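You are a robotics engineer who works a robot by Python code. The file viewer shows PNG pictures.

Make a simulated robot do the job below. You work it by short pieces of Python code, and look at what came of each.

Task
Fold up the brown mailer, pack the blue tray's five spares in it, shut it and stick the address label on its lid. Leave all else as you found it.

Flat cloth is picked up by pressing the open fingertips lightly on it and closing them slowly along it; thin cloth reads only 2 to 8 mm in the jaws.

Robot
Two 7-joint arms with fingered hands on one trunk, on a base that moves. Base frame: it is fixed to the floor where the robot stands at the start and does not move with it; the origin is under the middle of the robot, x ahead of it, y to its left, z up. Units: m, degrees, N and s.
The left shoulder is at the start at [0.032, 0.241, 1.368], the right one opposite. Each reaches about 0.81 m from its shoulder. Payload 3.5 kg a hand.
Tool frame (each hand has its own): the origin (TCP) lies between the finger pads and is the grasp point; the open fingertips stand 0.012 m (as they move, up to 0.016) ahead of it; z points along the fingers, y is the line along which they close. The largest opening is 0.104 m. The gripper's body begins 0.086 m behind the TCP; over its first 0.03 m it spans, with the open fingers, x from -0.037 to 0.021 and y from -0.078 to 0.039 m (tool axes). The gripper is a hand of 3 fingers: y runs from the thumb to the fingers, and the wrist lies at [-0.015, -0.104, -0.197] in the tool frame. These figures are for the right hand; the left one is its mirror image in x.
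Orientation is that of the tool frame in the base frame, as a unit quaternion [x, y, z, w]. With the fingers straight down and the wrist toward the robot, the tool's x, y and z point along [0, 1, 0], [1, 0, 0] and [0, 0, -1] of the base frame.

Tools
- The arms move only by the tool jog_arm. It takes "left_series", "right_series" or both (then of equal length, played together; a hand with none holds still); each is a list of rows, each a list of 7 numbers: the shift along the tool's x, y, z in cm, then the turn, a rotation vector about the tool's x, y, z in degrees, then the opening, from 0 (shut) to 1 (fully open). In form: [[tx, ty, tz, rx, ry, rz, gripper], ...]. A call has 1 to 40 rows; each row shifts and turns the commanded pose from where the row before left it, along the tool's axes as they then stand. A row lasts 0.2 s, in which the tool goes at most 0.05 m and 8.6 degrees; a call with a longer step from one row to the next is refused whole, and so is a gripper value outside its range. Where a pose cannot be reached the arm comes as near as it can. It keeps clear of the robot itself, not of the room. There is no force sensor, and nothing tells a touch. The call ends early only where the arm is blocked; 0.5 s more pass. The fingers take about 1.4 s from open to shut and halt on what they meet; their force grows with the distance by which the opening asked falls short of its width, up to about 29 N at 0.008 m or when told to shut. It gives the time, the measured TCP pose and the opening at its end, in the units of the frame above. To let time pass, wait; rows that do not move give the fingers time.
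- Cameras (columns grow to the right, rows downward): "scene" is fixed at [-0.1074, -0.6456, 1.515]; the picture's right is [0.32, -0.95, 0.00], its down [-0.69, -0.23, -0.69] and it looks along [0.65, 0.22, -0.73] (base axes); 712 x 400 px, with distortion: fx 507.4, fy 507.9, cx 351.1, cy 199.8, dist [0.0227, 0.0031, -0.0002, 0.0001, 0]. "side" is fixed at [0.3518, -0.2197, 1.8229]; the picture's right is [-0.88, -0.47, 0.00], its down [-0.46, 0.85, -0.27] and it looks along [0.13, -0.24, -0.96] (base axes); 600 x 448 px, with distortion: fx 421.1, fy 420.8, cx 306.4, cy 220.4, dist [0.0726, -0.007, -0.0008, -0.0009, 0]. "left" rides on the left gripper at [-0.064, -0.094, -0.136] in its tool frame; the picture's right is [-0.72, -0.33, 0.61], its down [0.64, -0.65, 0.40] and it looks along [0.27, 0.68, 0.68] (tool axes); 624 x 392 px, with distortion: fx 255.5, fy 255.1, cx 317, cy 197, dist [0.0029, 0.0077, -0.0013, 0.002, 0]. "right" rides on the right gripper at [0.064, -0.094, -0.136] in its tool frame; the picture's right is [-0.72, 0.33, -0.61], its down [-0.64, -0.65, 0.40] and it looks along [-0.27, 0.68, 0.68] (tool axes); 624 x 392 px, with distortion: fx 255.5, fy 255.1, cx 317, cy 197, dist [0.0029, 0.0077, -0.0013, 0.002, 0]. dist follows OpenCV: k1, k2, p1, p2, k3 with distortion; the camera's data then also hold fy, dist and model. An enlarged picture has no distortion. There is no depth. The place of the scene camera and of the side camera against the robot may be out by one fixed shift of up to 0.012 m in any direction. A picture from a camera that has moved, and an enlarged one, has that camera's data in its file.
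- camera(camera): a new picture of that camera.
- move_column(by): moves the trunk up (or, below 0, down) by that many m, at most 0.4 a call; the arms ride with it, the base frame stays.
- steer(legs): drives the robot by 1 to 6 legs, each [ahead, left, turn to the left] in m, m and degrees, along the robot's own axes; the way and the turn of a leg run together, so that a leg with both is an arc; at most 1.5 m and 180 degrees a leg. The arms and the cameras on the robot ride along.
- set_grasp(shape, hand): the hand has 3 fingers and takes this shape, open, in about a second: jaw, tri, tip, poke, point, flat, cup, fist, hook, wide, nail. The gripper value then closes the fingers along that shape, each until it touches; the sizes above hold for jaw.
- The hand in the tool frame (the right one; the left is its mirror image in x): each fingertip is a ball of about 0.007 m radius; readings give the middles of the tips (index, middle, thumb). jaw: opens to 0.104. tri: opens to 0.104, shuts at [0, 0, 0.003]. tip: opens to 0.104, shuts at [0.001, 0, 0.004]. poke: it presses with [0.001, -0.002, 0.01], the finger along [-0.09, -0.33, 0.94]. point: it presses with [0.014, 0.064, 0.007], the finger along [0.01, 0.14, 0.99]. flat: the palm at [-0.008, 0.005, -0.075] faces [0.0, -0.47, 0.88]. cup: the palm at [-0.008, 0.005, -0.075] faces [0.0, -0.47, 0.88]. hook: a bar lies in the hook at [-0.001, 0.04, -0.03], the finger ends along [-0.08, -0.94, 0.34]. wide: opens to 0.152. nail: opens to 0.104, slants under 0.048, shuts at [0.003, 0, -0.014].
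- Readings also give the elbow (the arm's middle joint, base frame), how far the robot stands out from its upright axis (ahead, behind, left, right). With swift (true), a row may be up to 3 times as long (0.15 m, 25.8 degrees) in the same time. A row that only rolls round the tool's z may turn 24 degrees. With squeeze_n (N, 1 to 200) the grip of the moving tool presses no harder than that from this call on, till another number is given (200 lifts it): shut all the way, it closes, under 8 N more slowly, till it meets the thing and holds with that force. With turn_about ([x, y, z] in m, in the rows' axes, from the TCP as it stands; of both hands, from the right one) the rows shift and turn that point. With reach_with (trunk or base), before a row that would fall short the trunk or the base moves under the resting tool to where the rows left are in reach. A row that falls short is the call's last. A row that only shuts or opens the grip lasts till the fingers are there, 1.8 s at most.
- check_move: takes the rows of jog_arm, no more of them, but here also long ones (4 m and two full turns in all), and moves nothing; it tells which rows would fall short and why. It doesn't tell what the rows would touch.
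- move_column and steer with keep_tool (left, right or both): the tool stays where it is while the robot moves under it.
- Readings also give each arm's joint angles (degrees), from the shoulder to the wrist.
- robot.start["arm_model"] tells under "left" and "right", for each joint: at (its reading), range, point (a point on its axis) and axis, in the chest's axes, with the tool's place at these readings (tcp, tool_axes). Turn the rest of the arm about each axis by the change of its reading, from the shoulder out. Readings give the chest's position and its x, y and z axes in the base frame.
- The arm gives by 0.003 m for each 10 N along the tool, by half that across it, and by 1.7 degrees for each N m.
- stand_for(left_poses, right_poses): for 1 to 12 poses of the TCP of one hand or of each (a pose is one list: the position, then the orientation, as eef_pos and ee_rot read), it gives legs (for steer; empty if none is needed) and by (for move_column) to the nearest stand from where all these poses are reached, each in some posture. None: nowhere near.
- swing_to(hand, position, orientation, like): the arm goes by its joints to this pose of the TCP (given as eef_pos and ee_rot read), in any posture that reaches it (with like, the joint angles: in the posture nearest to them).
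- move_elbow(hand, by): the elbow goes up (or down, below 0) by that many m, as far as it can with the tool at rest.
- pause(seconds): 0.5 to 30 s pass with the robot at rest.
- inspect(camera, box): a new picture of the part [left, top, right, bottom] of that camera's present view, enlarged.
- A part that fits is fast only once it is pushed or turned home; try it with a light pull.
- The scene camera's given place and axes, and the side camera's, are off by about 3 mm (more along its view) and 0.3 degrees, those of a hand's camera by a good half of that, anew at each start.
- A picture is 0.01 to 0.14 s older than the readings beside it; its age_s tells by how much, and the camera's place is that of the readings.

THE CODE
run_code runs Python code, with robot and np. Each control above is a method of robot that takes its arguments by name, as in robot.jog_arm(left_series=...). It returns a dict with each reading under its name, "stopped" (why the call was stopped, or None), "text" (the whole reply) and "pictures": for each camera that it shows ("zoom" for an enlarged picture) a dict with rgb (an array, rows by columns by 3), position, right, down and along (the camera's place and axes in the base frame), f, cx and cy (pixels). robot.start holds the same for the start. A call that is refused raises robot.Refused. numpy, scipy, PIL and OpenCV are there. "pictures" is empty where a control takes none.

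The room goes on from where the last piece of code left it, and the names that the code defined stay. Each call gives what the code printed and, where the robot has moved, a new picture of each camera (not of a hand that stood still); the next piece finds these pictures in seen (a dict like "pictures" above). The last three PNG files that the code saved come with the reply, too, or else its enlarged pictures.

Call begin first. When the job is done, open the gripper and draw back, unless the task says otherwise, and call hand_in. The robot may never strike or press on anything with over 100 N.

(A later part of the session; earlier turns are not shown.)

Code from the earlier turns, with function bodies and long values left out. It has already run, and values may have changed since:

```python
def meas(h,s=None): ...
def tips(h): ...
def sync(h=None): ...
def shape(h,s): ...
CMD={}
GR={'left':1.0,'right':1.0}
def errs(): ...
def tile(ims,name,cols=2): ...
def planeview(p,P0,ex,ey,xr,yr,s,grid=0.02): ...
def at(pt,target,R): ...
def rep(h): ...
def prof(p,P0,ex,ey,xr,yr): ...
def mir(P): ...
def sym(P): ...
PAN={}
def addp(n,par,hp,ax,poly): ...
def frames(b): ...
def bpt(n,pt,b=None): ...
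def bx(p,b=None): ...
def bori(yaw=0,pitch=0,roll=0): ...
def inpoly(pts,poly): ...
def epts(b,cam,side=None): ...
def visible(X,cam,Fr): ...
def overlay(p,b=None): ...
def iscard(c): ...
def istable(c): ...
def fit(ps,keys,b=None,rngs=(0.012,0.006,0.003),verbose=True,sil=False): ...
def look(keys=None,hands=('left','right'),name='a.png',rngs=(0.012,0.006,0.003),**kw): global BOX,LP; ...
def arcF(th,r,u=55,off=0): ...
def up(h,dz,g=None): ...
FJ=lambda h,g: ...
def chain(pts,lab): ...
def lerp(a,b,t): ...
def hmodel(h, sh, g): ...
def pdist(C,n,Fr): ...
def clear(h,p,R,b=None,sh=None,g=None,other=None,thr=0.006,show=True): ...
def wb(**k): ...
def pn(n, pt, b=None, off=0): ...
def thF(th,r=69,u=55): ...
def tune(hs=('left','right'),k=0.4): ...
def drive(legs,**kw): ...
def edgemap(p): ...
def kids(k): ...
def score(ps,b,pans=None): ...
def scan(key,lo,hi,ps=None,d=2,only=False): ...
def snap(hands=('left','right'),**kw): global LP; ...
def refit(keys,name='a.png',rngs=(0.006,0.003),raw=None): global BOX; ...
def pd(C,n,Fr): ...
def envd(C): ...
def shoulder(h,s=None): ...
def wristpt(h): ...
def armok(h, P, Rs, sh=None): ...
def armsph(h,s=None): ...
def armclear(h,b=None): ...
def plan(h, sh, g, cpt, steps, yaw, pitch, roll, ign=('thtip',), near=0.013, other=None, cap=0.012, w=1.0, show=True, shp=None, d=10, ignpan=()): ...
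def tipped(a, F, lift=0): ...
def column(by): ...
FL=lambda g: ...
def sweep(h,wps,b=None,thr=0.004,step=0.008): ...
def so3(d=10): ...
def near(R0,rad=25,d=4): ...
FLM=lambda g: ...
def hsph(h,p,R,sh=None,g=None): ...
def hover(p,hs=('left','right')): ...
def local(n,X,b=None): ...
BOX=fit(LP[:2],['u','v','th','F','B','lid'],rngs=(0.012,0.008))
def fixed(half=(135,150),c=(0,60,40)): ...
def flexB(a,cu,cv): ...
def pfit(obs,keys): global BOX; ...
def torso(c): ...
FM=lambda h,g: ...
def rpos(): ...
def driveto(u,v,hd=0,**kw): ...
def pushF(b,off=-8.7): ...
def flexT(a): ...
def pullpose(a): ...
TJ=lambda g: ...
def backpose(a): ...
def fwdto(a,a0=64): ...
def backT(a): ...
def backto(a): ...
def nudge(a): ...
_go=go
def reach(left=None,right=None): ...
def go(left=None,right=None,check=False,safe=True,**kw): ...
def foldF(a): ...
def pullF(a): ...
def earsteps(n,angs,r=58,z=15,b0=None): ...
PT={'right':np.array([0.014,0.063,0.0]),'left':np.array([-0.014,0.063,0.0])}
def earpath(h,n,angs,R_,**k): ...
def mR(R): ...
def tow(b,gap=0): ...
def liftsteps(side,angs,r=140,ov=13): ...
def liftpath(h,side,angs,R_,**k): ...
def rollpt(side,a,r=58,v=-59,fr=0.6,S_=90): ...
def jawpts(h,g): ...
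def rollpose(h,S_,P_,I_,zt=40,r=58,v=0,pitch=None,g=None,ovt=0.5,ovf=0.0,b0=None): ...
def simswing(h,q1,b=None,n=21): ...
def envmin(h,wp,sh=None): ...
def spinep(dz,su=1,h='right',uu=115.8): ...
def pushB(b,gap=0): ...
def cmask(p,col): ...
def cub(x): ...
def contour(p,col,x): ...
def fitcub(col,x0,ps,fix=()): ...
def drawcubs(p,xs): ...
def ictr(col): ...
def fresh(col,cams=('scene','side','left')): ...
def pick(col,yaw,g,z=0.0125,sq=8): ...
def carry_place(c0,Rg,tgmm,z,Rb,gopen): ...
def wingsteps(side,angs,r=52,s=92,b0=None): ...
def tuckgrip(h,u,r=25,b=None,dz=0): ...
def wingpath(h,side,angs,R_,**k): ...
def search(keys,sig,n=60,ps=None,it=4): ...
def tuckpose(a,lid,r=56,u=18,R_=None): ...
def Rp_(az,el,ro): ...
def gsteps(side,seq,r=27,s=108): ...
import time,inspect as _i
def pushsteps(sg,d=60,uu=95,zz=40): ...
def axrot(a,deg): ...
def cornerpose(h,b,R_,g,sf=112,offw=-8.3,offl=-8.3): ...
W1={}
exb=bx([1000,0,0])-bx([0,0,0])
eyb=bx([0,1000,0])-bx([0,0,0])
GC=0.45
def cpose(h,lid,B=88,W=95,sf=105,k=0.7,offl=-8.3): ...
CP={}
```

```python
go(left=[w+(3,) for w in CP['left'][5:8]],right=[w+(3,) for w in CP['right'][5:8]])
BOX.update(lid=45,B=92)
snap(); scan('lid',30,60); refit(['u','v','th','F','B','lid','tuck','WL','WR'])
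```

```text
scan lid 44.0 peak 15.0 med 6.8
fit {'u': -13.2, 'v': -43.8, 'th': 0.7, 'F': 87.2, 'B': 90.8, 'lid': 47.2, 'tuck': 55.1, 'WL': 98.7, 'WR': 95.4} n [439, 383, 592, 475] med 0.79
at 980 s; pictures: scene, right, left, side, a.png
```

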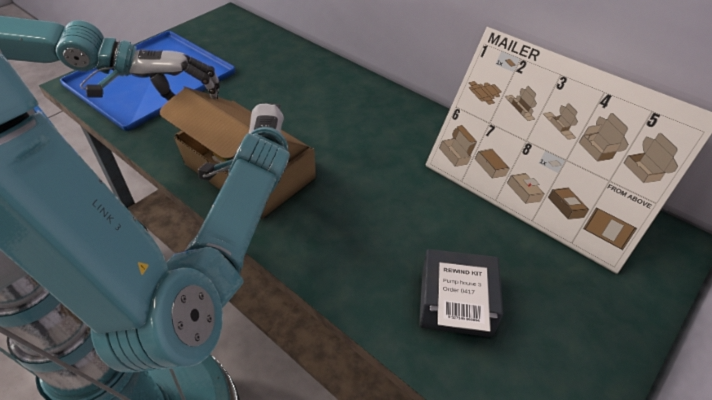

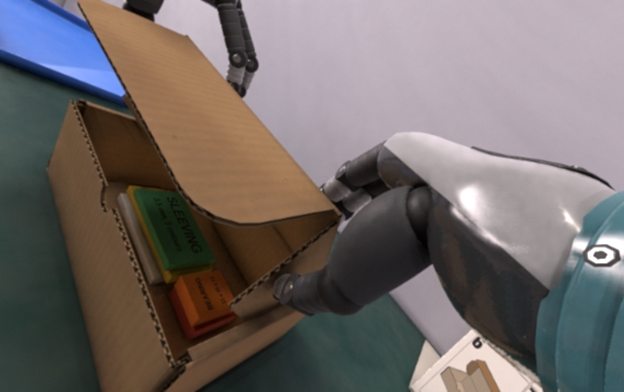

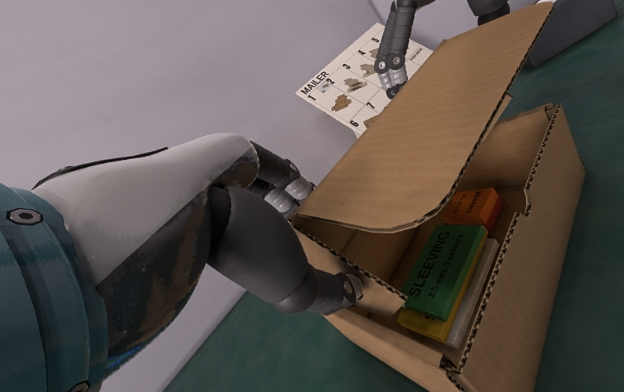

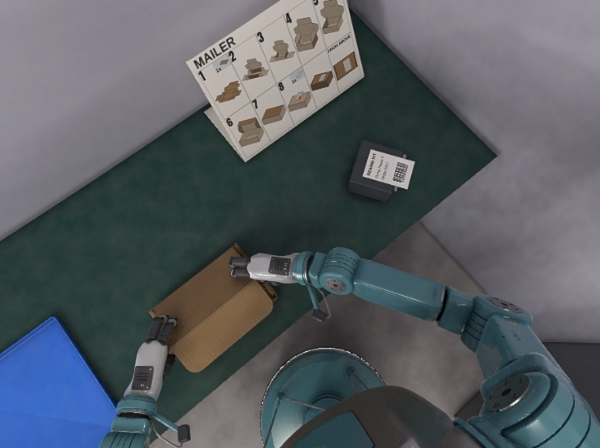

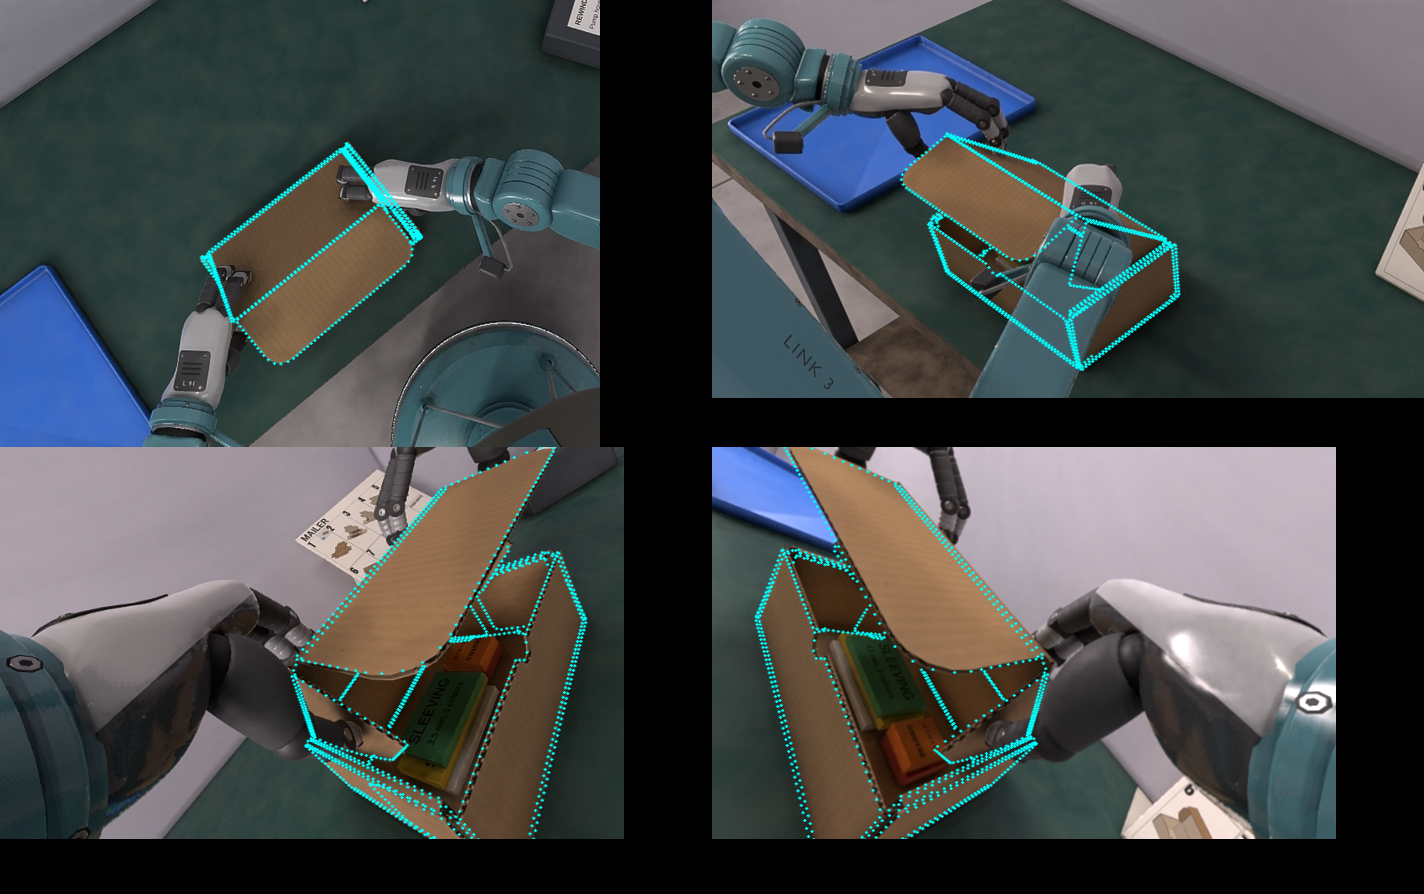

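```python
def pinchpose(b,yaw=12,roll=-8,sf=106,rt=50,ut=8,offl=-8.3,offt=-8.3,h='right'):
    o=pn('lid',(0,157),b,0); es=pn('lid',(0,1157),b,0)-o; nl=pn('lid',(0,157),b,1000)-o; eu=pn('lid',(1000,157),b,0)-o
    ot=pn('tuck',(0,306.2),b,0); er=pn('tuck',(0,1306.2),b,0)-ot; nt=pn('tuck',(0,306.2),b,1000)-ot
    from scipy.optimize import least_squares
    def parts(x):
        p=x[:3]; g=x[3]; R_=axrot(exb,x[4])@bori(yaw,0,roll)
        f,t=jawpts(h,g); ix=p+R_@np.array([0.006,f[1],0.003]); md=p+R_@np.array([-0.011,f[1],0.004]); T=p+R_@t
        return p,g,R_,ix,md,T
    def res(x):
        p,g,R_,ix,md,T=parts(x)
        return 1000*np.array([max(nl@(ix-o),nl@(md-o))-offl/1000, es@(ix-o)-sf/1000, nt@(T-ot)-offt/1000, er@(T-ot)-rt/1000, eu@(T-ot)-ut/1000])
    x=least_squares(res,np.r_[ot,0.6,0.]).x
    p,g,R_,ix,md,T=parts(x)
    return p,R_,g,x[4]
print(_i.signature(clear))
Lp,LR=CMD['left'][:2]
for lid,tk in ((47,55),(47,70),(47,85),(48,98),(51,105),(57,106),(62,105),(65,103)):
    b=wb(lid=lid,tuck=tk,WL=89,WR=89)
    p,R_,g,pt=pinchpose(b)
    try: c=clear('right',p,R_,b,'jaw',g,other=('left',Lp-0.008*exb,LR,'jaw',GC),thr=0.006,show=False)
    except Exception as e: c=('err',e)
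    print(lid,tk,np.round(p*1000),round(g,2),round(pt),c)
```

```text
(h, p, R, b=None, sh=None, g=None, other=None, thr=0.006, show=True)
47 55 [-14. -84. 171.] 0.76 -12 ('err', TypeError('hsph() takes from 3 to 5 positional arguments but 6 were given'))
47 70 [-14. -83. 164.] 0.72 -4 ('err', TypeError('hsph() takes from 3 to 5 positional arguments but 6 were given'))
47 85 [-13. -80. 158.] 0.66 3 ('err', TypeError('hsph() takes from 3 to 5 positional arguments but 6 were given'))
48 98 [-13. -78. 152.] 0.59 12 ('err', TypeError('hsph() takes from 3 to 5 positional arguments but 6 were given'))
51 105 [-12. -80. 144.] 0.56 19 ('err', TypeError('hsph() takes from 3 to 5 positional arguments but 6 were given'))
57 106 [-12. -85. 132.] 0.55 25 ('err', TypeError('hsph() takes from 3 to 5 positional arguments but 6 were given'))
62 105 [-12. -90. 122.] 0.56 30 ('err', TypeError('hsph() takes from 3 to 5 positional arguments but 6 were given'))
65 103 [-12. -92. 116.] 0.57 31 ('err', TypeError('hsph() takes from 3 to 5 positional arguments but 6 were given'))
at 980 s; pictures: none, as the robot has not moved
```

```python
def handgap(pr,Rr,gr,shr,pl,Rl,gl,shl):
    C1,r1,l1=hsph('right',pr,Rr,shr,gr); C2,r2,l2=hsph('left',pl,Rl,shl,gl)
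    D=np.linalg.norm(C1[:,None]-C2[None],axis=2)-np.array(r1)[:,None]-np.array(r2)[None]
    i,j=np.unravel_index(D.argmin(),D.shape); return round(D.min()*1000),l1[i],l2[j]
for lid,tk in ((47,55),(47,70),(47,85),(48,98),(51,105),(57,106),(62,105),(65,103)):
    b=wb(lid=lid,tuck=tk,WL=89,WR=89)
    p,R_,g,pt=pinchpose(b)
    print(lid,tk,clear('right',p,R_,b,'jaw',g,thr=0.006,show=False),handgap(p,R_,g,'jaw',Lp-0.008*exb,LR,GC,'jaw'))
# left finger as a stop behind the back wall
b=wb(lid=55,tuck=100,WL=89,WR=89)
X=pn('B',(-5,76.4+50),b,-8.7)
print(X)
pr,Rr,gr,_=pinchpose(wb(lid=50,tuck=100))
r=plan('left','point',1,PT['left'],[(wb(lid=47,tuck=55),X+np.array([0,0.015,0.0])),(b,X),(wb(lid=66,tuck=103),X)],yaw=(-90,30),pitch=(-40,40),roll=(-20,70))
```

```text
47 55 [('lid', 'ixtip', 0.6), ('lid', 'mdtip', -0.2), ('tuck', 'thtip', 0.1)] (53, 'ixtip', 'ix2')
47 70 [('lid', 'ixtip', -0.2), ('lid', 'mdtip', -0.3), ('tuck', 'thtip', -0.1)] (54, 'ix2', 'ix2')
47 85 [('lid', 'ixtip', -0.9), ('lid', 'mdtip', -0.3), ('tuck', 'thtip', -0.3)] (55, 'ix2', 'ix2')
48 98 [('lid', 'ixtip', -1.1), ('lid', 'mdtip', 0.2), ('tuck', 'thtip', -0.5)] (56, 'ix2', 'ix2')
51 105 [('lid', 'ixtip', -1.2), ('lid', 'mdtip', 0.4), ('tuck', 'thtip', -0.6)] (57, 'ix2', 'ix2')
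57 106 [('lid', 'ixtip', -1.2), ('lid', 'mdtip', 0.4), ('tuck', 'thtip', -0.6)] (59, 'ix2', 'ixtip')
62 105 [('lid', 'ixtip', -1.2), ('lid', 'mdtip', 0.4), ('tuck', 'thtip', -0.6)] (61, 'ix2', 'ixtip')
65 103 [('lid', 'ixtip', -1.1), ('lid', 'mdtip', 0.4), ('tuck', 'thtip', -0.6)] (63, 'ix2', 'ixtip')
[-0.0193  0.0405  0.0506]
[-90 -20 -20] viol 5.9 arm 8 [-19.  56.  51.] [('B', 'thtip', 0.2), ('lid', 'thtip', 0.6)]
[-90 -30 -20] viol 13.7 arm 2 [-19.  41.  51.] [('B', 'thtip', 0.5), ('B', 'ix1', -8.4), ('lid', 'th2', -7.2), ('lid', 'ix1', -7.8)]
[-90 -30 -20] viol 12.6 arm 2 [-19.  41.  51.] [('B', 'thtip', 0.5), ('B', 'ix1', -8.4), ('lid', 'thtip', -7.0), ('lid', 'ix1', -7.3)]
at 980 s; pictures: none, as the robot has not moved
```

```python
go(left=[(CMD['left'][0]-0.009*exb,CMD['left'][1],GC,3)],right=[(CMD['right'][0]+0.009*exb,CMD['right'][1],GC,3)])
b=wb(WL=89,WR=89)
p,R_,g,pt=pinchpose(b,offl=-10,offt=-11)
zt=R_[:,2]
pc,Rc=CMD['right'][:2]
nl=pn('lid',(0,157),b,1000)-pn('lid',(0,157),b,0)
w=[(pc+0.02*exb-0.008*nl,Rc,0.6),(pc+0.02*exb-0.06*Rc[:,2],Rc,0.8),(p-0.05*zt,R_,0.85),(p-0.008*zt,R_,0.85)]
sweep('right',w,b)
go(right=w)
BOX.update(WL=89,WR=89)
snap(); scan('lid',30,60); refit(['u','v','th','F','B','lid','tuck','WL','WR'])
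```

```text
sweep {}
scan lid 46.0 peak 12.7 med 6.6
fit {'u': -12.9, 'v': -45.3, 'th': 0.8, 'F': 87.1, 'B': 89.7, 'lid': 48.0, 'tuck': 57.0, 'WL': 89.1, 'WR': 88.8} n [419, 350, 575, 165] med 0.70
at 984 s; pictures: scene, right, left, side, a.png
```

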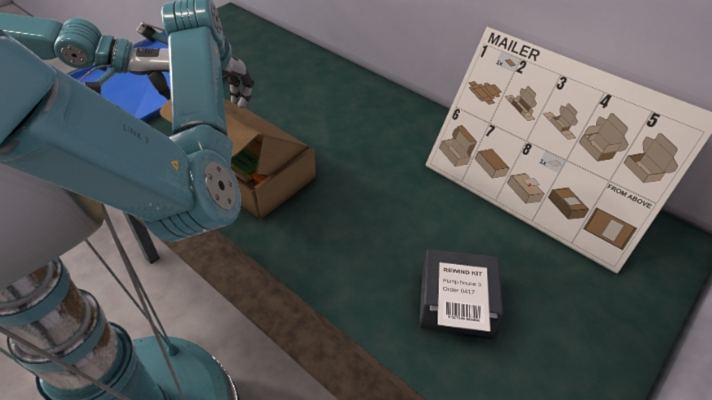

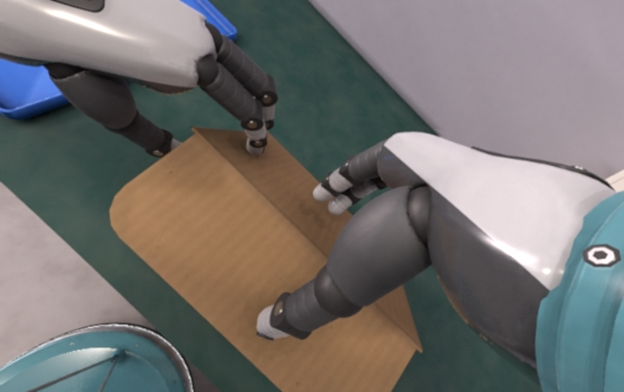

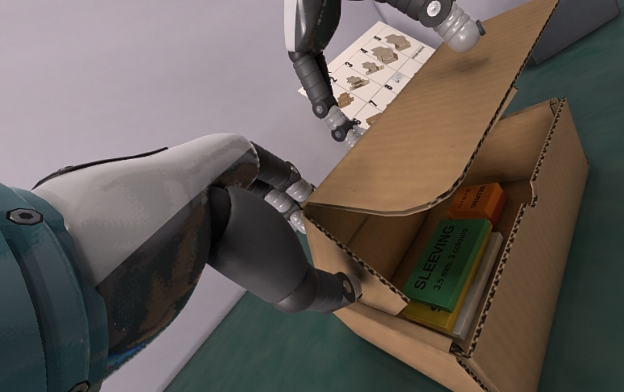

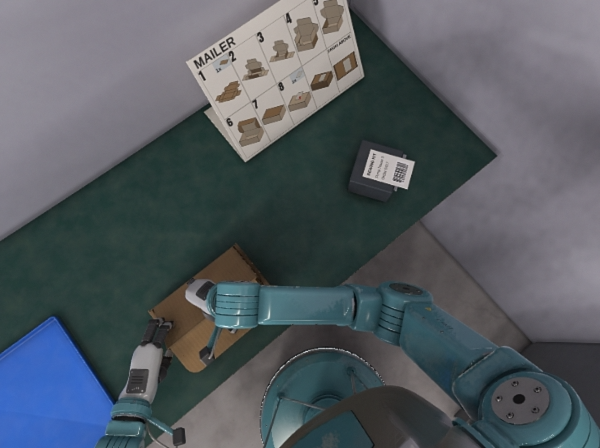

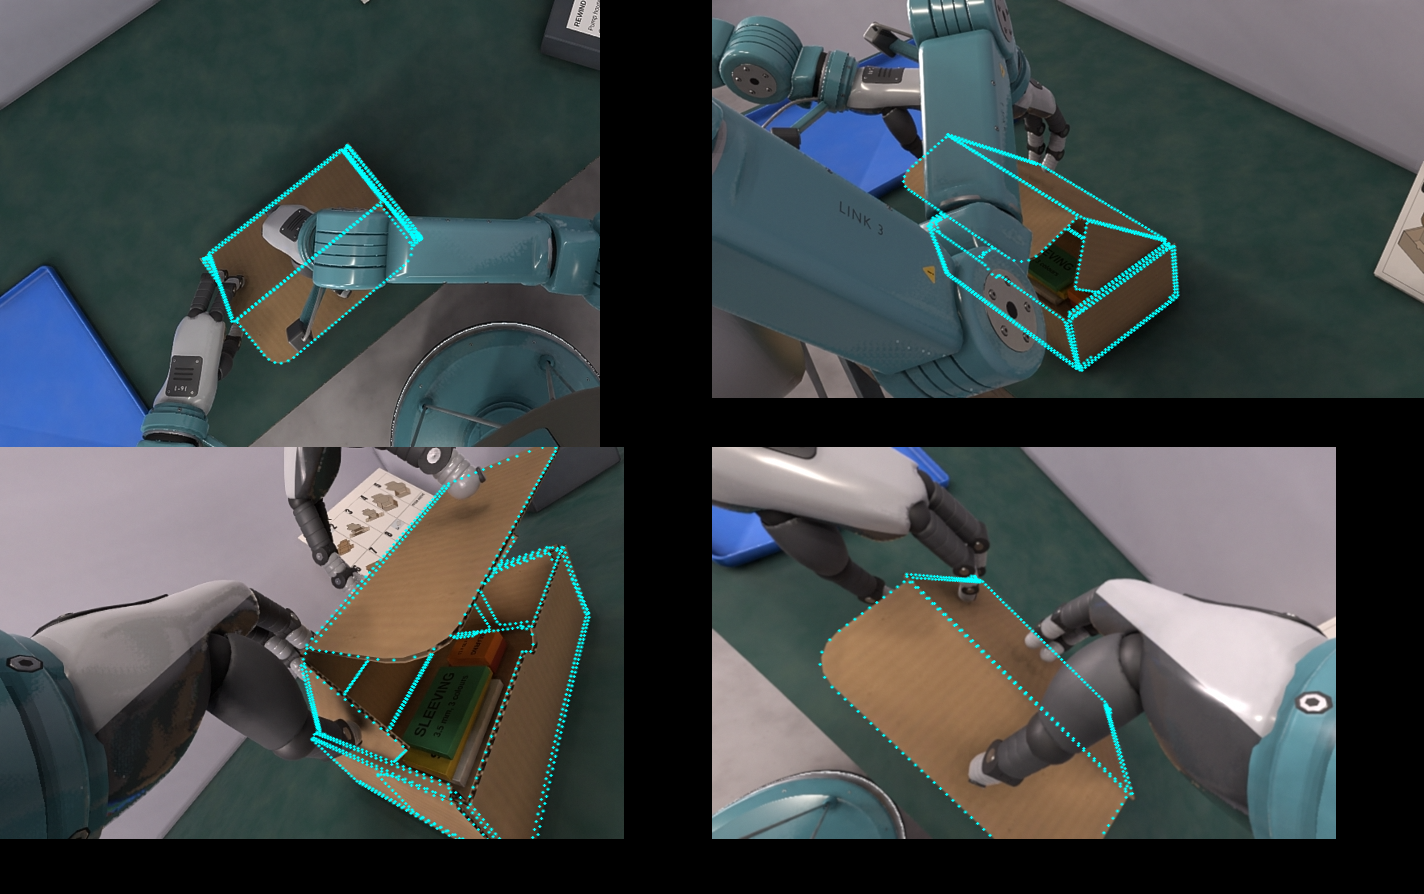

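```python
def pw(seq,n=3,**k):
    w=[]
    for lid,tk in seq:
        p,R_,g,pt=pinchpose(wb(lid=lid,tuck=tk),**k); w.append((p,R_,g,n))
    return w
w=pw([(48,57),(48,70),(48.5,85),(49,100)],offl=-8.0)
go(right=w)
BOX.update(tuck=100,lid=49)
snap(); scan('tuck',70,115); scan('lid',40,65); refit(['u','v','th','F','B','lid','tuck'])
```

```text
scan tuck 88.0 peak 3.8 med 3.4
scan lid 58.0 peak 14.7 med 8.9
fit {'u': -13.1, 'v': -45.2, 'th': 0.9, 'F': 87.1, 'B': 89.6, 'lid': 56.3, 'tuck': 83.7} n [529, 498, 461, 298] med 0.84
at 987 s; pictures: scene, right, side, a.png
```

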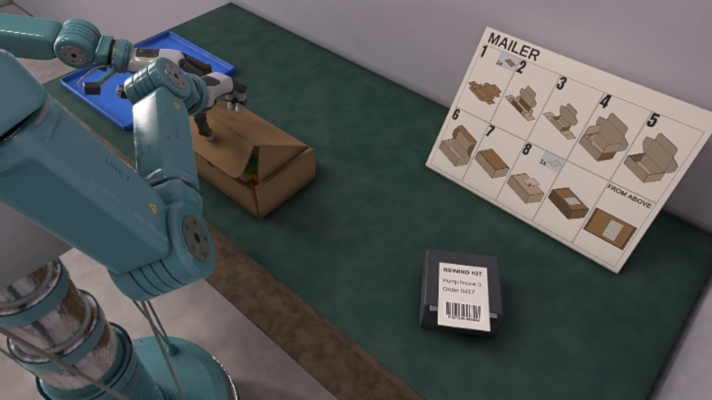

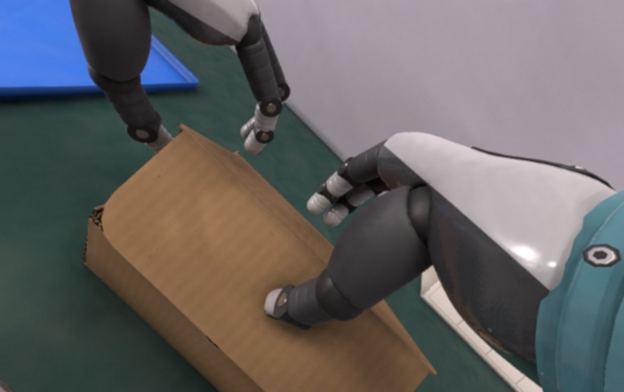

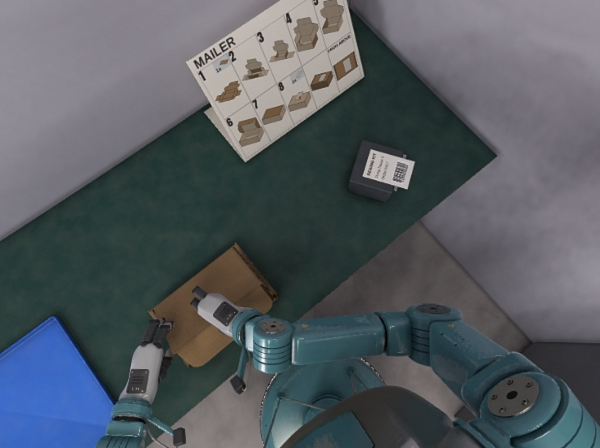

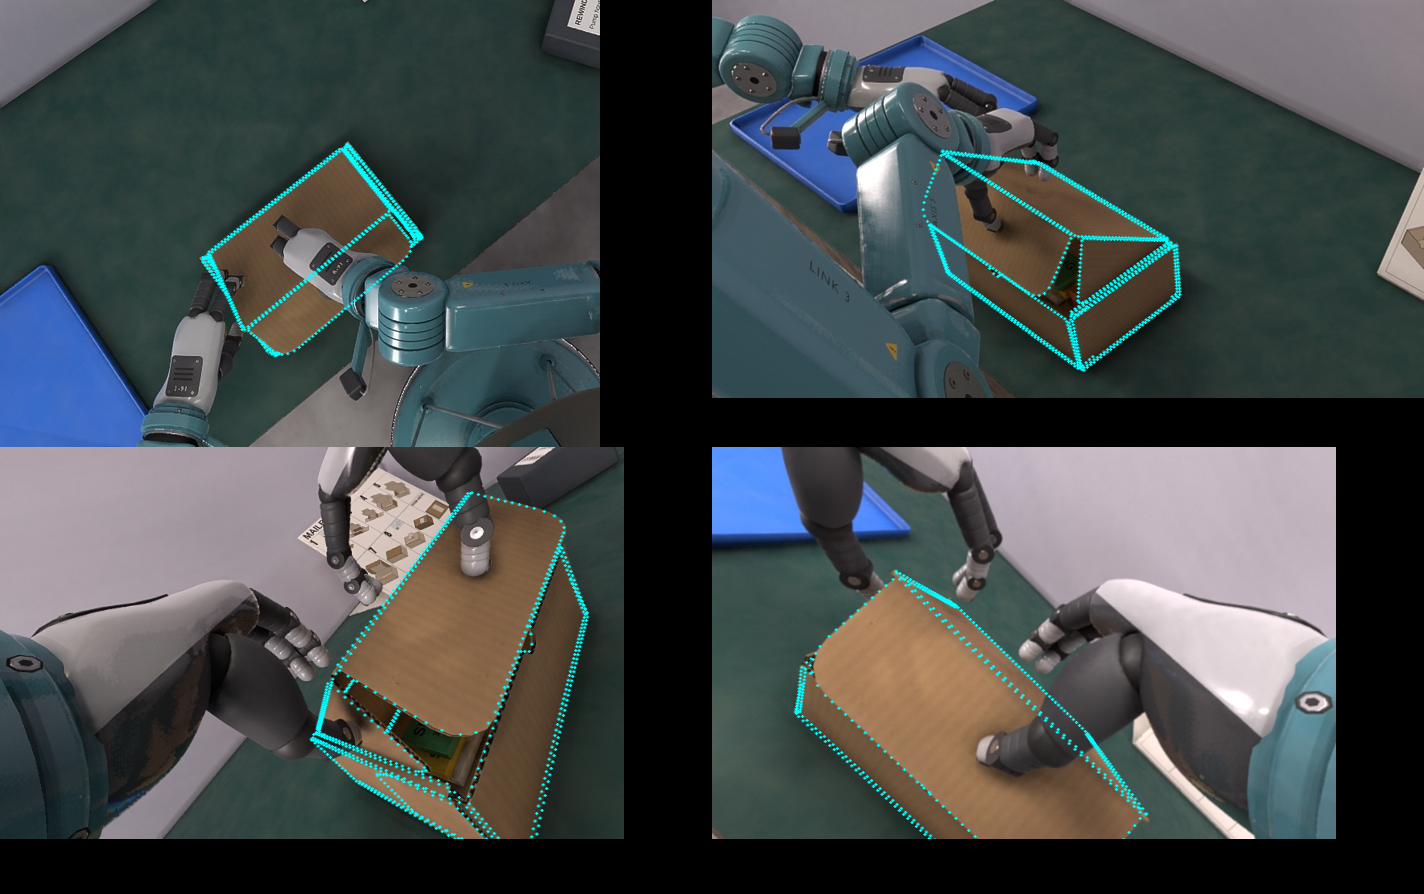

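```python
T=tips('right'); print(np.round(T*1000))
print('thumb on tuck',local('tuck',T[2])); print('ix on lid',local('lid',T[0]))
print('cmd thumb', np.round((CMD['right'][0]+CMD['right'][1]@jawpts('right',w[-1][2])[1])*1000), w[-1][2])
def tiptuck(b=None):
    X=pn('tuck',(0,381.5),b,-1.5); Fi=pn('F',(30,-157.4),b,1.5)
    return np.round([(X[1]-Fi[1])*1000,(X[2]-Fi[2])*1000],1)
print('tip inside F by, above rim by',tiptuck())
for l,t in ((56,95),(56,100),(56,104),(58,104),(60,104),(62,103)): print(l,t,tiptuck(wb(lid=l,tuck=t)))
```

```text
[[ -28.  -45.  159.]
 [ -11.  -38.  158.]
 [  -6. -118.  143.]]
thumb on tuck [  6.3825 339.6441  -6.1669]
ix on lid [-14.4582 264.025  -22.0982]
cmd thumb [  -4. -114.  141.] 0.5814379336277383
tip inside F by, above rim by [-18.   26.9]
56 95 [-6.  18.9]
56 100 [-0.2 15.8]
56 104 [ 4.6 13.8]
58 104 [4.2 8.5]
60 104 [4.  3.2]
62 103 [ 2.7 -1.7]
at 987 s; pictures: none, as the robot has not moved
```

```python
w=pw([(53,66)],rt=40,offt=-9,offl=-12,sf=112)+pw([(51,56)],rt=52,offt=-12,offl=-12,sf=112)
print([x[2] for x in w])
go(right=w)
BOX.update(tuck=58,lid=52)
snap(); scan('lid',40,65); scan('tuck',45,90);  refit(['u','v','th','F','B','lid','tuck'])
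T=tips('right'); print('thumb on tuck',local('tuck',T[2])); print('ix on lid',local('lid',T[0]))
```

```text
[np.float64(0.6218393729189836), np.float64(0.7607691032850475)]
Traceback (most recent call last):
  File "code196", line 5, in <module>
    snap(); scan('lid',40,65); scan('tuck',45,90);  refit(['u','v','th','F','B','lid','tuck'])
            ~~~~^^^^^^^^^^^^^
ValueError: setting an array element with a sequence. The requested array has an inhomogeneous shape after 1 dimensions. The detected shape was (3,) + inhomogeneous part.
at 989 s; pictures: scene, right, side, 1558_zoom.png, 1559_zoom.png
```

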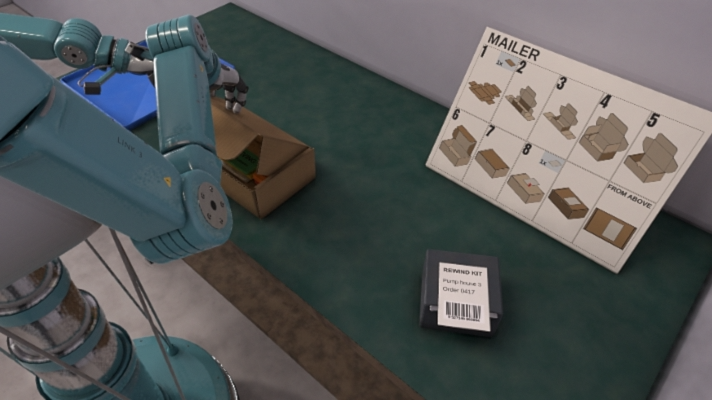

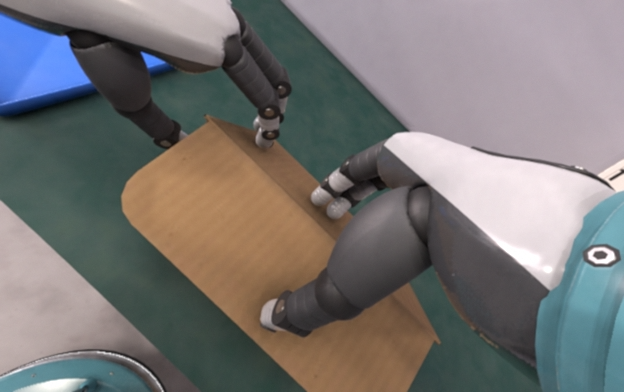

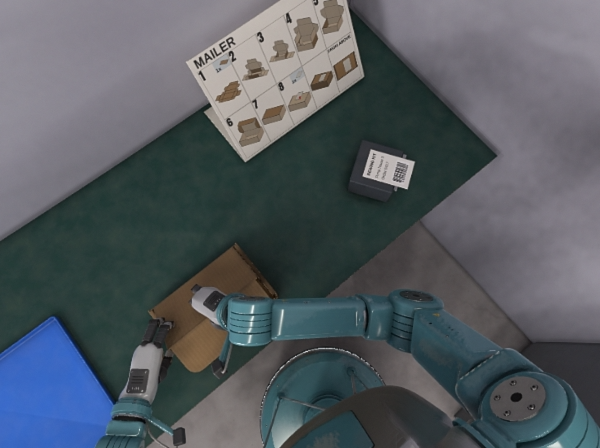

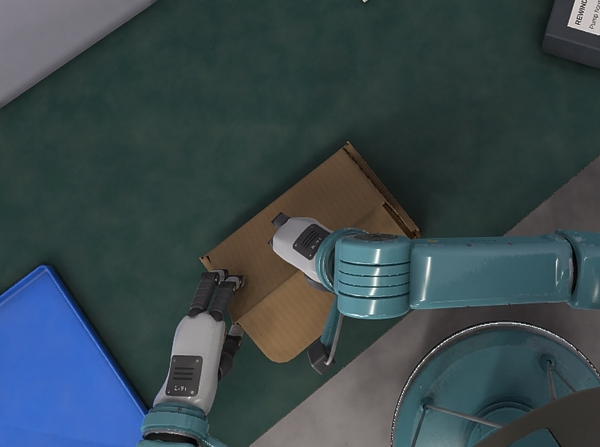

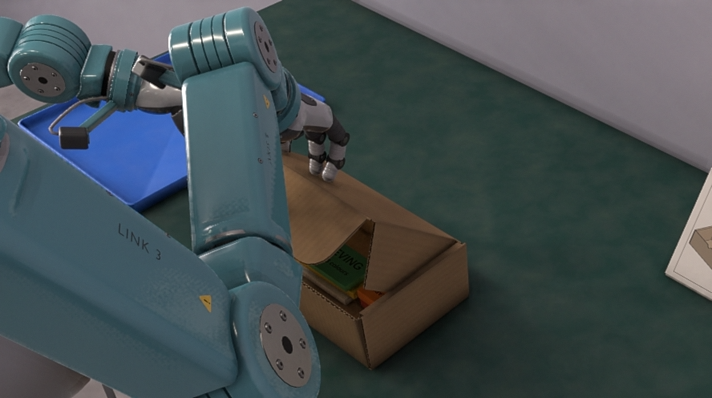

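```python
import types,dis
def gl(code):
    s=set()
    for ins in dis.get_instructions(code):
        if ins.opname=='LOAD_GLOBAL': s.add(ins.argval)
    for c in code.co_consts:
        if isinstance(c,types.CodeType): s|=gl(c)
    return s
mine={'T','C','r','l','w','b','p','g','st','X','ex','ey','W1','WP','CP','GC','Lp','LR','pr','Rr','pt','pw','nl','zt','pc','Rc','gr','Rn','P','pre','vend','s_','pl','Rl','ims','fn','k','c','rr','ll','nm','out','inf','wrist','yaw','pitch','roll','lid','tk','B','sf','p0','R0_','R_','h','sg','t','o','x','i','exb','eyb','axrot','cpose','time','Image'}
for k_,f_ in list(globals().items()):
    if isinstance(f_,types.FunctionType):
        u_=gl(f_.__code__)&mine
        if u_-{'Image','exb','axrot'}: print(k_,u_,end='; ')
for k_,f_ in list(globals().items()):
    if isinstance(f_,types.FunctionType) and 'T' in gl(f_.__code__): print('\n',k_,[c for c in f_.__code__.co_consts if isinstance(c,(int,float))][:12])
```

```text
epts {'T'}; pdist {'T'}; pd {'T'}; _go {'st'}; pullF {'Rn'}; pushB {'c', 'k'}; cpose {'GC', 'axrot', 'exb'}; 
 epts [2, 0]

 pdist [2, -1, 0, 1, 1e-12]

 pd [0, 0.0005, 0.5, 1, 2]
at 989 s; pictures: none, as the robot has not moved
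```

```python
T=0.003
ins=list(dis.get_instructions(_go.__code__))
for i_,x_ in enumerate(ins):
    if x_.argval=='st' : print([ (y.opname,y.argval) for y in ins[max(0,i_-4):i_+6]])
for f_ in (epts,pd):
    ins=list(dis.get_instructions(f_.__code__))
    for i_,x_ in enumerate(ins):
        if x_.argval=='T' and x_.opname=='LOAD_GLOBAL': print([ (y.opname,y.argval) for y in ins[max(0,i_-2):i_+4]])
snap(); scan('lid',40,65); scan('tuck',45,90);  refit(['u','v','th','F','B','lid','tuck'])
tp=tips('right'); print('thumb on tuck',local('tuck',tp[2])); print('ix on lid',local('lid',tp[0]))
```

```text
[('LOAD_GLOBAL', 'print'), ('LOAD_CONST', 'SHORT'), ('CALL', 1), ('POP_TOP', None), ('LOAD_GLOBAL', 'st'), ('LOAD_GLOBAL', 'list'), ('LOAD_FAST', 'seqs'), ('CALL', 1), ('CALL', 1), ('POP_TOP', None)]
[('LOAD_CONST', 0), ('LOAD_FAST', 'sg'), ('LOAD_GLOBAL', 'T'), ('BINARY_OP', 5), ('LOAD_CONST', 2), ('BINARY_OP', 11)]
[('BINARY_SUBSCR', None), ('CALL', 1), ('LOAD_GLOBAL', 'T'), ('LOAD_CONST', 2), ('BINARY_OP', 11), ('BINARY_OP', 10)]
scan lid 48.0 peak 12.6 med 7.2
scan tuck 63.0 peak 8.4 med 5.3
fit {'u': -12.9, 'v': -45.1, 'th': 0.9, 'F': 86.9, 'B': 89.8, 'lid': 48.5, 'tuck': 60.1} n [507, 397, 520, 185] med 0.80
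thumb on tuck [  8.5958 363.0104 -11.5089]
ix on lid [-17.7229 271.0458  -9.043 ]
at 989 s; pictures: a.png
```

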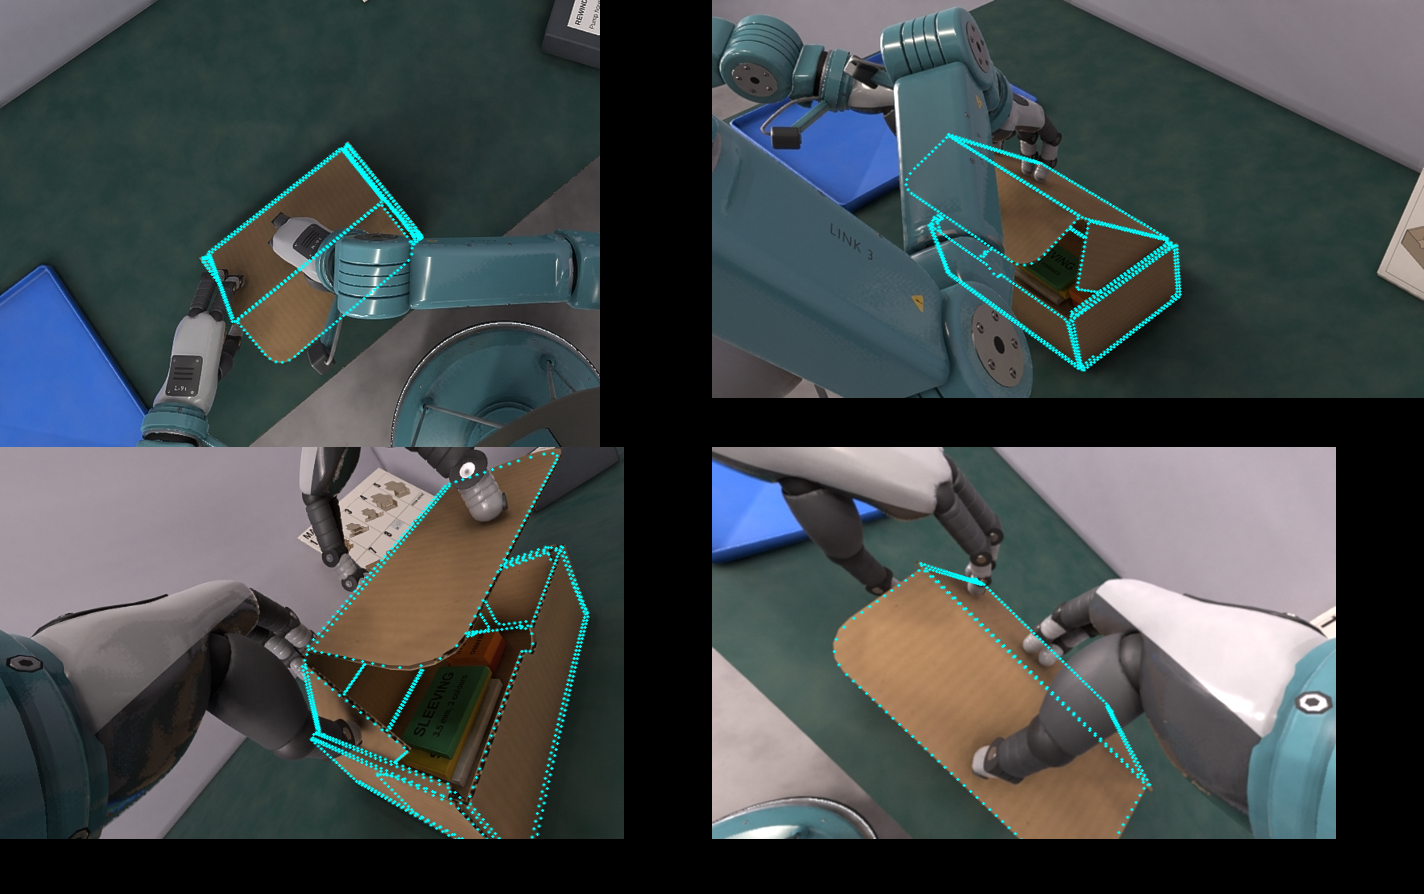

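```python
def st(hs):
    for h_ in hs: rep(h_)
print(np.round(PAN['F']['poly']*1000,1)[:,:2].tolist())
p_,R_=meas('right'); TH=R_.T@(tips('right')[2]-p_); print('thumb in tool',TH, jawpts('right',GR['right']) if isinstance(GR,dict) else GR)
GT=0.76
def thpose(lid,tk,r=66,u=0,off=-8.0,pitch=None):
    b_=wb(lid=lid,tuck=tk)
    if pitch is None: pitch=-6+0.75*(lid+tk-108)
    R_=axrot(exb,pitch)@bori(12,0,-8)
    return at(TH,pn('tuck',(u,306.2+r),b_,off),R_),R_,b_
w=[]
for lid,tk,off in ((48.5,60,-12),(48.5,60,-8),(48.5,70,-8),(48.5,80,-8),(48.5,90,-8),(48.5,100,-7.5)):
    p_,R_,b_=thpose(lid,tk,off=off); w.append((p_,R_,GT,3))
    print(lid,tk,clear('right',p_,R_,b_,'jaw',GT,thr=0.006,show=False))
print(go(right=w,check=True))
```

```text
[[0.1, -147.0], [7.0, -150.0], [10.0, -157.3], [117.2, -157.3], [117.2, -76.4], [-117.2, -76.4], [-117.2, -157.3], [-10.0, -157.3], [-7.0, -150.0], [-0.1, -147.0]]
thumb in tool [-0.0005 -0.0483  0.0034] (array([-0.0025,  0.0466,  0.0035]), array([ 0.    , -0.0476,  0.0025]))
48.5 60 [('lid', 'ixtip', -5.3), ('lid', 'mdtip', -5.5), ('tuck', 'thtip', 4.4)]
48.5 60 [('lid', 'ixtip', -7.0), ('lid', 'mdtip', -7.0), ('tuck', 'thtip', 0.4)]
48.5 70 [('lid', 'ixtip', -4.4), ('lid', 'mdtip', -4.0), ('tuck', 'thtip', 0.3)]
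48.5 80 [('lid', 'ixtip', -0.9), ('lid', 'mdtip', 0.2), ('tuck', 'thtip', 0.2)]
48.5 90 [('lid', 'ixtip', 3.4), ('lid', 'mdtip', 5.1), ('tuck', 'thtip', 0.1)]
48.5 100 [('tuck', 'thtip', -0.5)]
['every row is in reach']
True
at 989 s; pictures: scene, side
```

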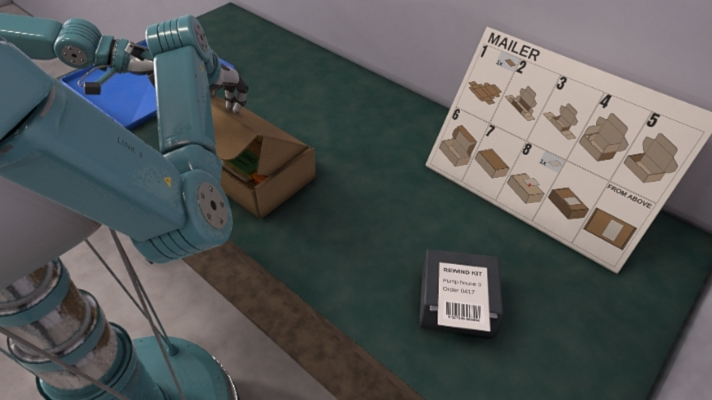

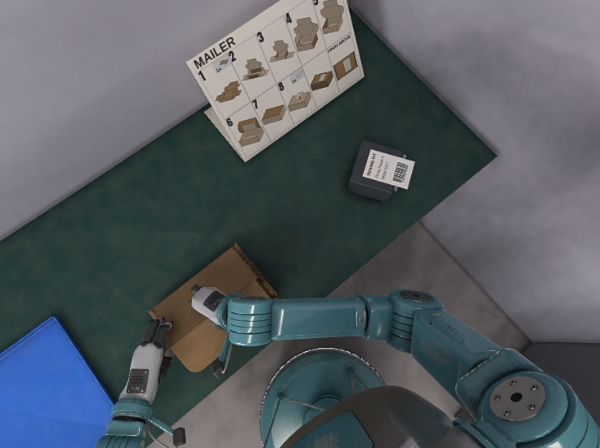

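```python
def thpose(lid,tk,r=66,u=0,off=-8.0,pitch=None):
    b_=wb(lid=lid,tuck=tk)
    if pitch is None: pitch=3+0.5*(lid+tk-108)
    R_=axrot(exb,pitch)@bori(12,0,-8)
    return at(TH,pn('tuck',(u,306.2+r),b_,off),R_),R_,b_
w=[]
for lid,tk,off in ((48.5,60,-12),(48.5,60,-8),(48.5,70,-8),(48.5,80,-8),(48.5,90,-8),(48.5,100,-7.5)):
    p_,R_,b_=thpose(lid,tk,off=off); w.append((p_,R_,GT,3))
    print(lid,tk,clear('right',p_,R_,b_,'jaw',GT,thr=0.006,show=False))
go(right=w)
BOX.update(tuck=95,lid=51)
snap(); scan('lid',40,65); scan('tuck',75,110);  refit(['u','v','th','F','B','lid','tuck'])
tp=tips('right'); print('thumb on tuck',local('tuck',tp[2]),tiptuck())
```

```text
48.5 60 [('lid', 'ixtip', 5.2), ('lid', 'mdtip', 5.8), ('tuck', 'thtip', 4.7)]
48.5 60 [('lid', 'ixtip', 3.2), ('lid', 'mdtip', 3.8), ('tuck', 'thtip', 0.7)]
48.5 70 [('lid', 'ixtip', 2.4), ('lid', 'mdtip', 3.3), ('tuck', 'thtip', 0.5)]
48.5 80 [('lid', 'ixtip', 2.7), ('lid', 'mdtip', 4.1), ('tuck', 'thtip', 0.4)]
48.5 90 [('lid', 'ixtip', 4.5), ('tuck', 'thtip', 0.2)]
48.5 100 [('tuck', 'thtip', -0.6)]
scan lid 50.0 peak 15.2 med 12.5
scan tuck 99.0 peak 11.1 med 7.2
fit {'u': -13.2, 'v': -43.9, 'th': 0.7, 'F': 86.7, 'B': 90.2, 'lid': 48.8, 'tuck': 95.6} n [684, 579, 499, 223] med 0.85
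thumb on tuck [  0.145  369.8499  -6.2414] [-2.3 36.9]
at 993 s; pictures: scene, right, side, a.png
```

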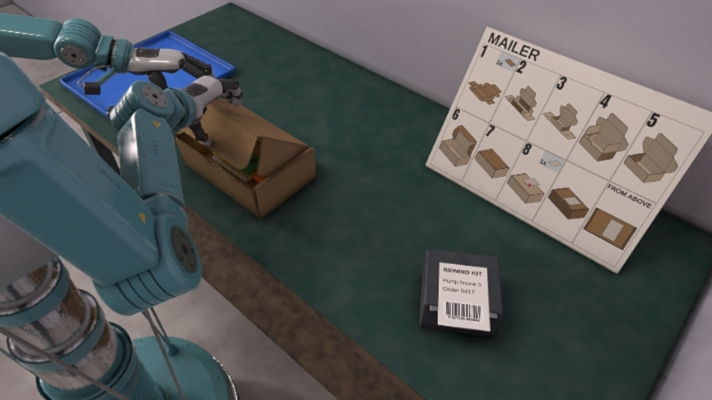

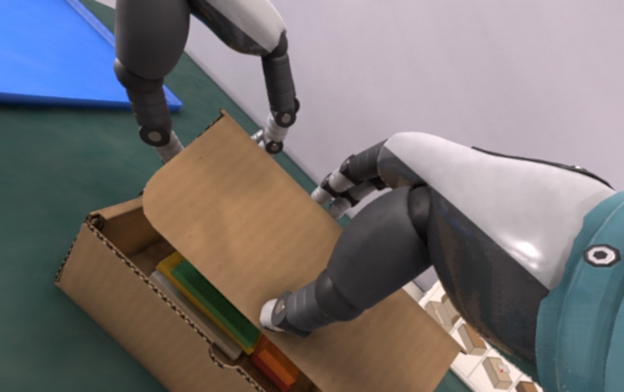

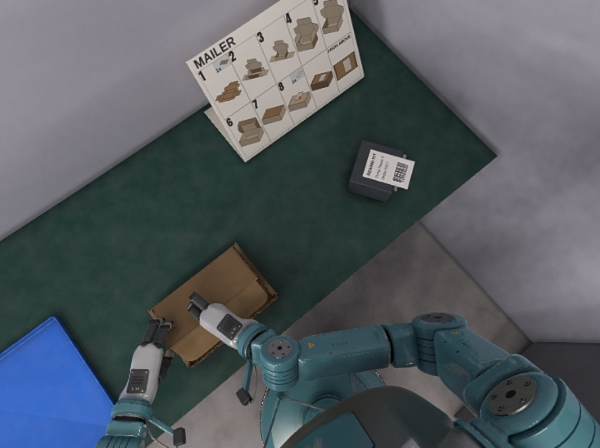

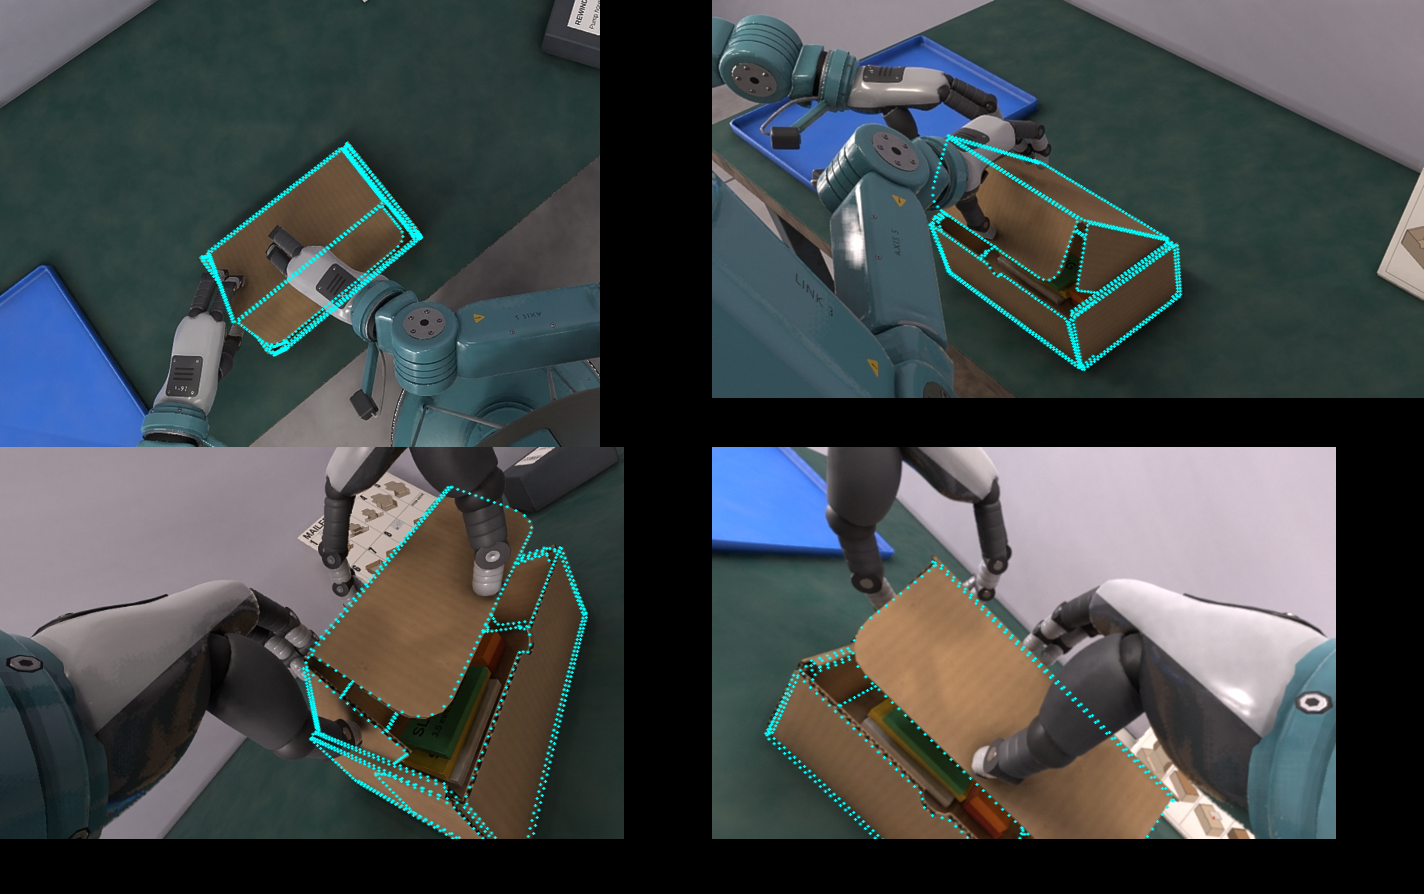

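```python
p_,R_=meas('left'); IXL=R_.T@(tips('left')[0]-p_); loc=local('lid',tips('left')[0]); print(loc)
RL0=CMD['left'][1]; pL0=CMD['left'][0]; X0=pn('lid',(loc[0],loc[1]),None,loc[2])
def lpose(lid):
    return (pL0+pn('lid',(loc[0],loc[1]),wb(lid=lid),loc[2])-X0,RL0,GC,3)
wr_=[];wl_=[]
for lid,tk in ((50,104),(54,106),(58,107)):
    p_,R_,b_=thpose(lid,tk,r=65,off=-7.5); wr_.append((p_,R_,GT,3)); wl_.append(lpose(lid))
    print(lid,tk,clear('right',p_,R_,b_,'jaw',GT,thr=0.006,show=False),clear('left',wl_[-1][0],RL0,b_,'jaw',GC,thr=0.006,show=False))
go(left=wl_,right=wr_)
BOX.update(tuck=103,lid=58)
snap(); scan('lid',48,68); scan('tuck',90,115);  refit(['u','v','th','F','B','lid','tuck'])
tp=tips('right'); print('thumb on tuck',local('tuck',tp[2]),tiptuck())
```

```text
[-84.5356 259.1813  -9.824 ]
50 104 [('tuck', 'thtip', -0.7)] [('lid', 'ixtip', 0.5), ('WL', 'thtip', 3.7)]
54 106 [('tuck', 'thtip', -0.8)] [('lid', 'ixtip', 0.5), ('lid', 'mdtip', 6.0), ('WL', 'thtip', 3.7)]
58 107 [('tuck', 'thtip', -0.9)] [('lid', 'ixtip', 0.4), ('lid', 'mdtip', 5.2), ('WL', 'thtip', 3.7)]
scan lid 58.0 peak 15.2 med 10.8
scan tuck 104.0 peak 10.7 med 8.5
fit {'u': -13.7, 'v': -41.9, 'th': 0.5, 'F': 86.1, 'B': 90.2, 'lid': 57.9, 'tuck': 103.6} n [710, 551, 458, 203] med 0.89
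thumb on tuck [  0.0647 371.4675  -5.8888] [4.5 7.6]
at 995 s; pictures: scene, right, left, side, a.png
```

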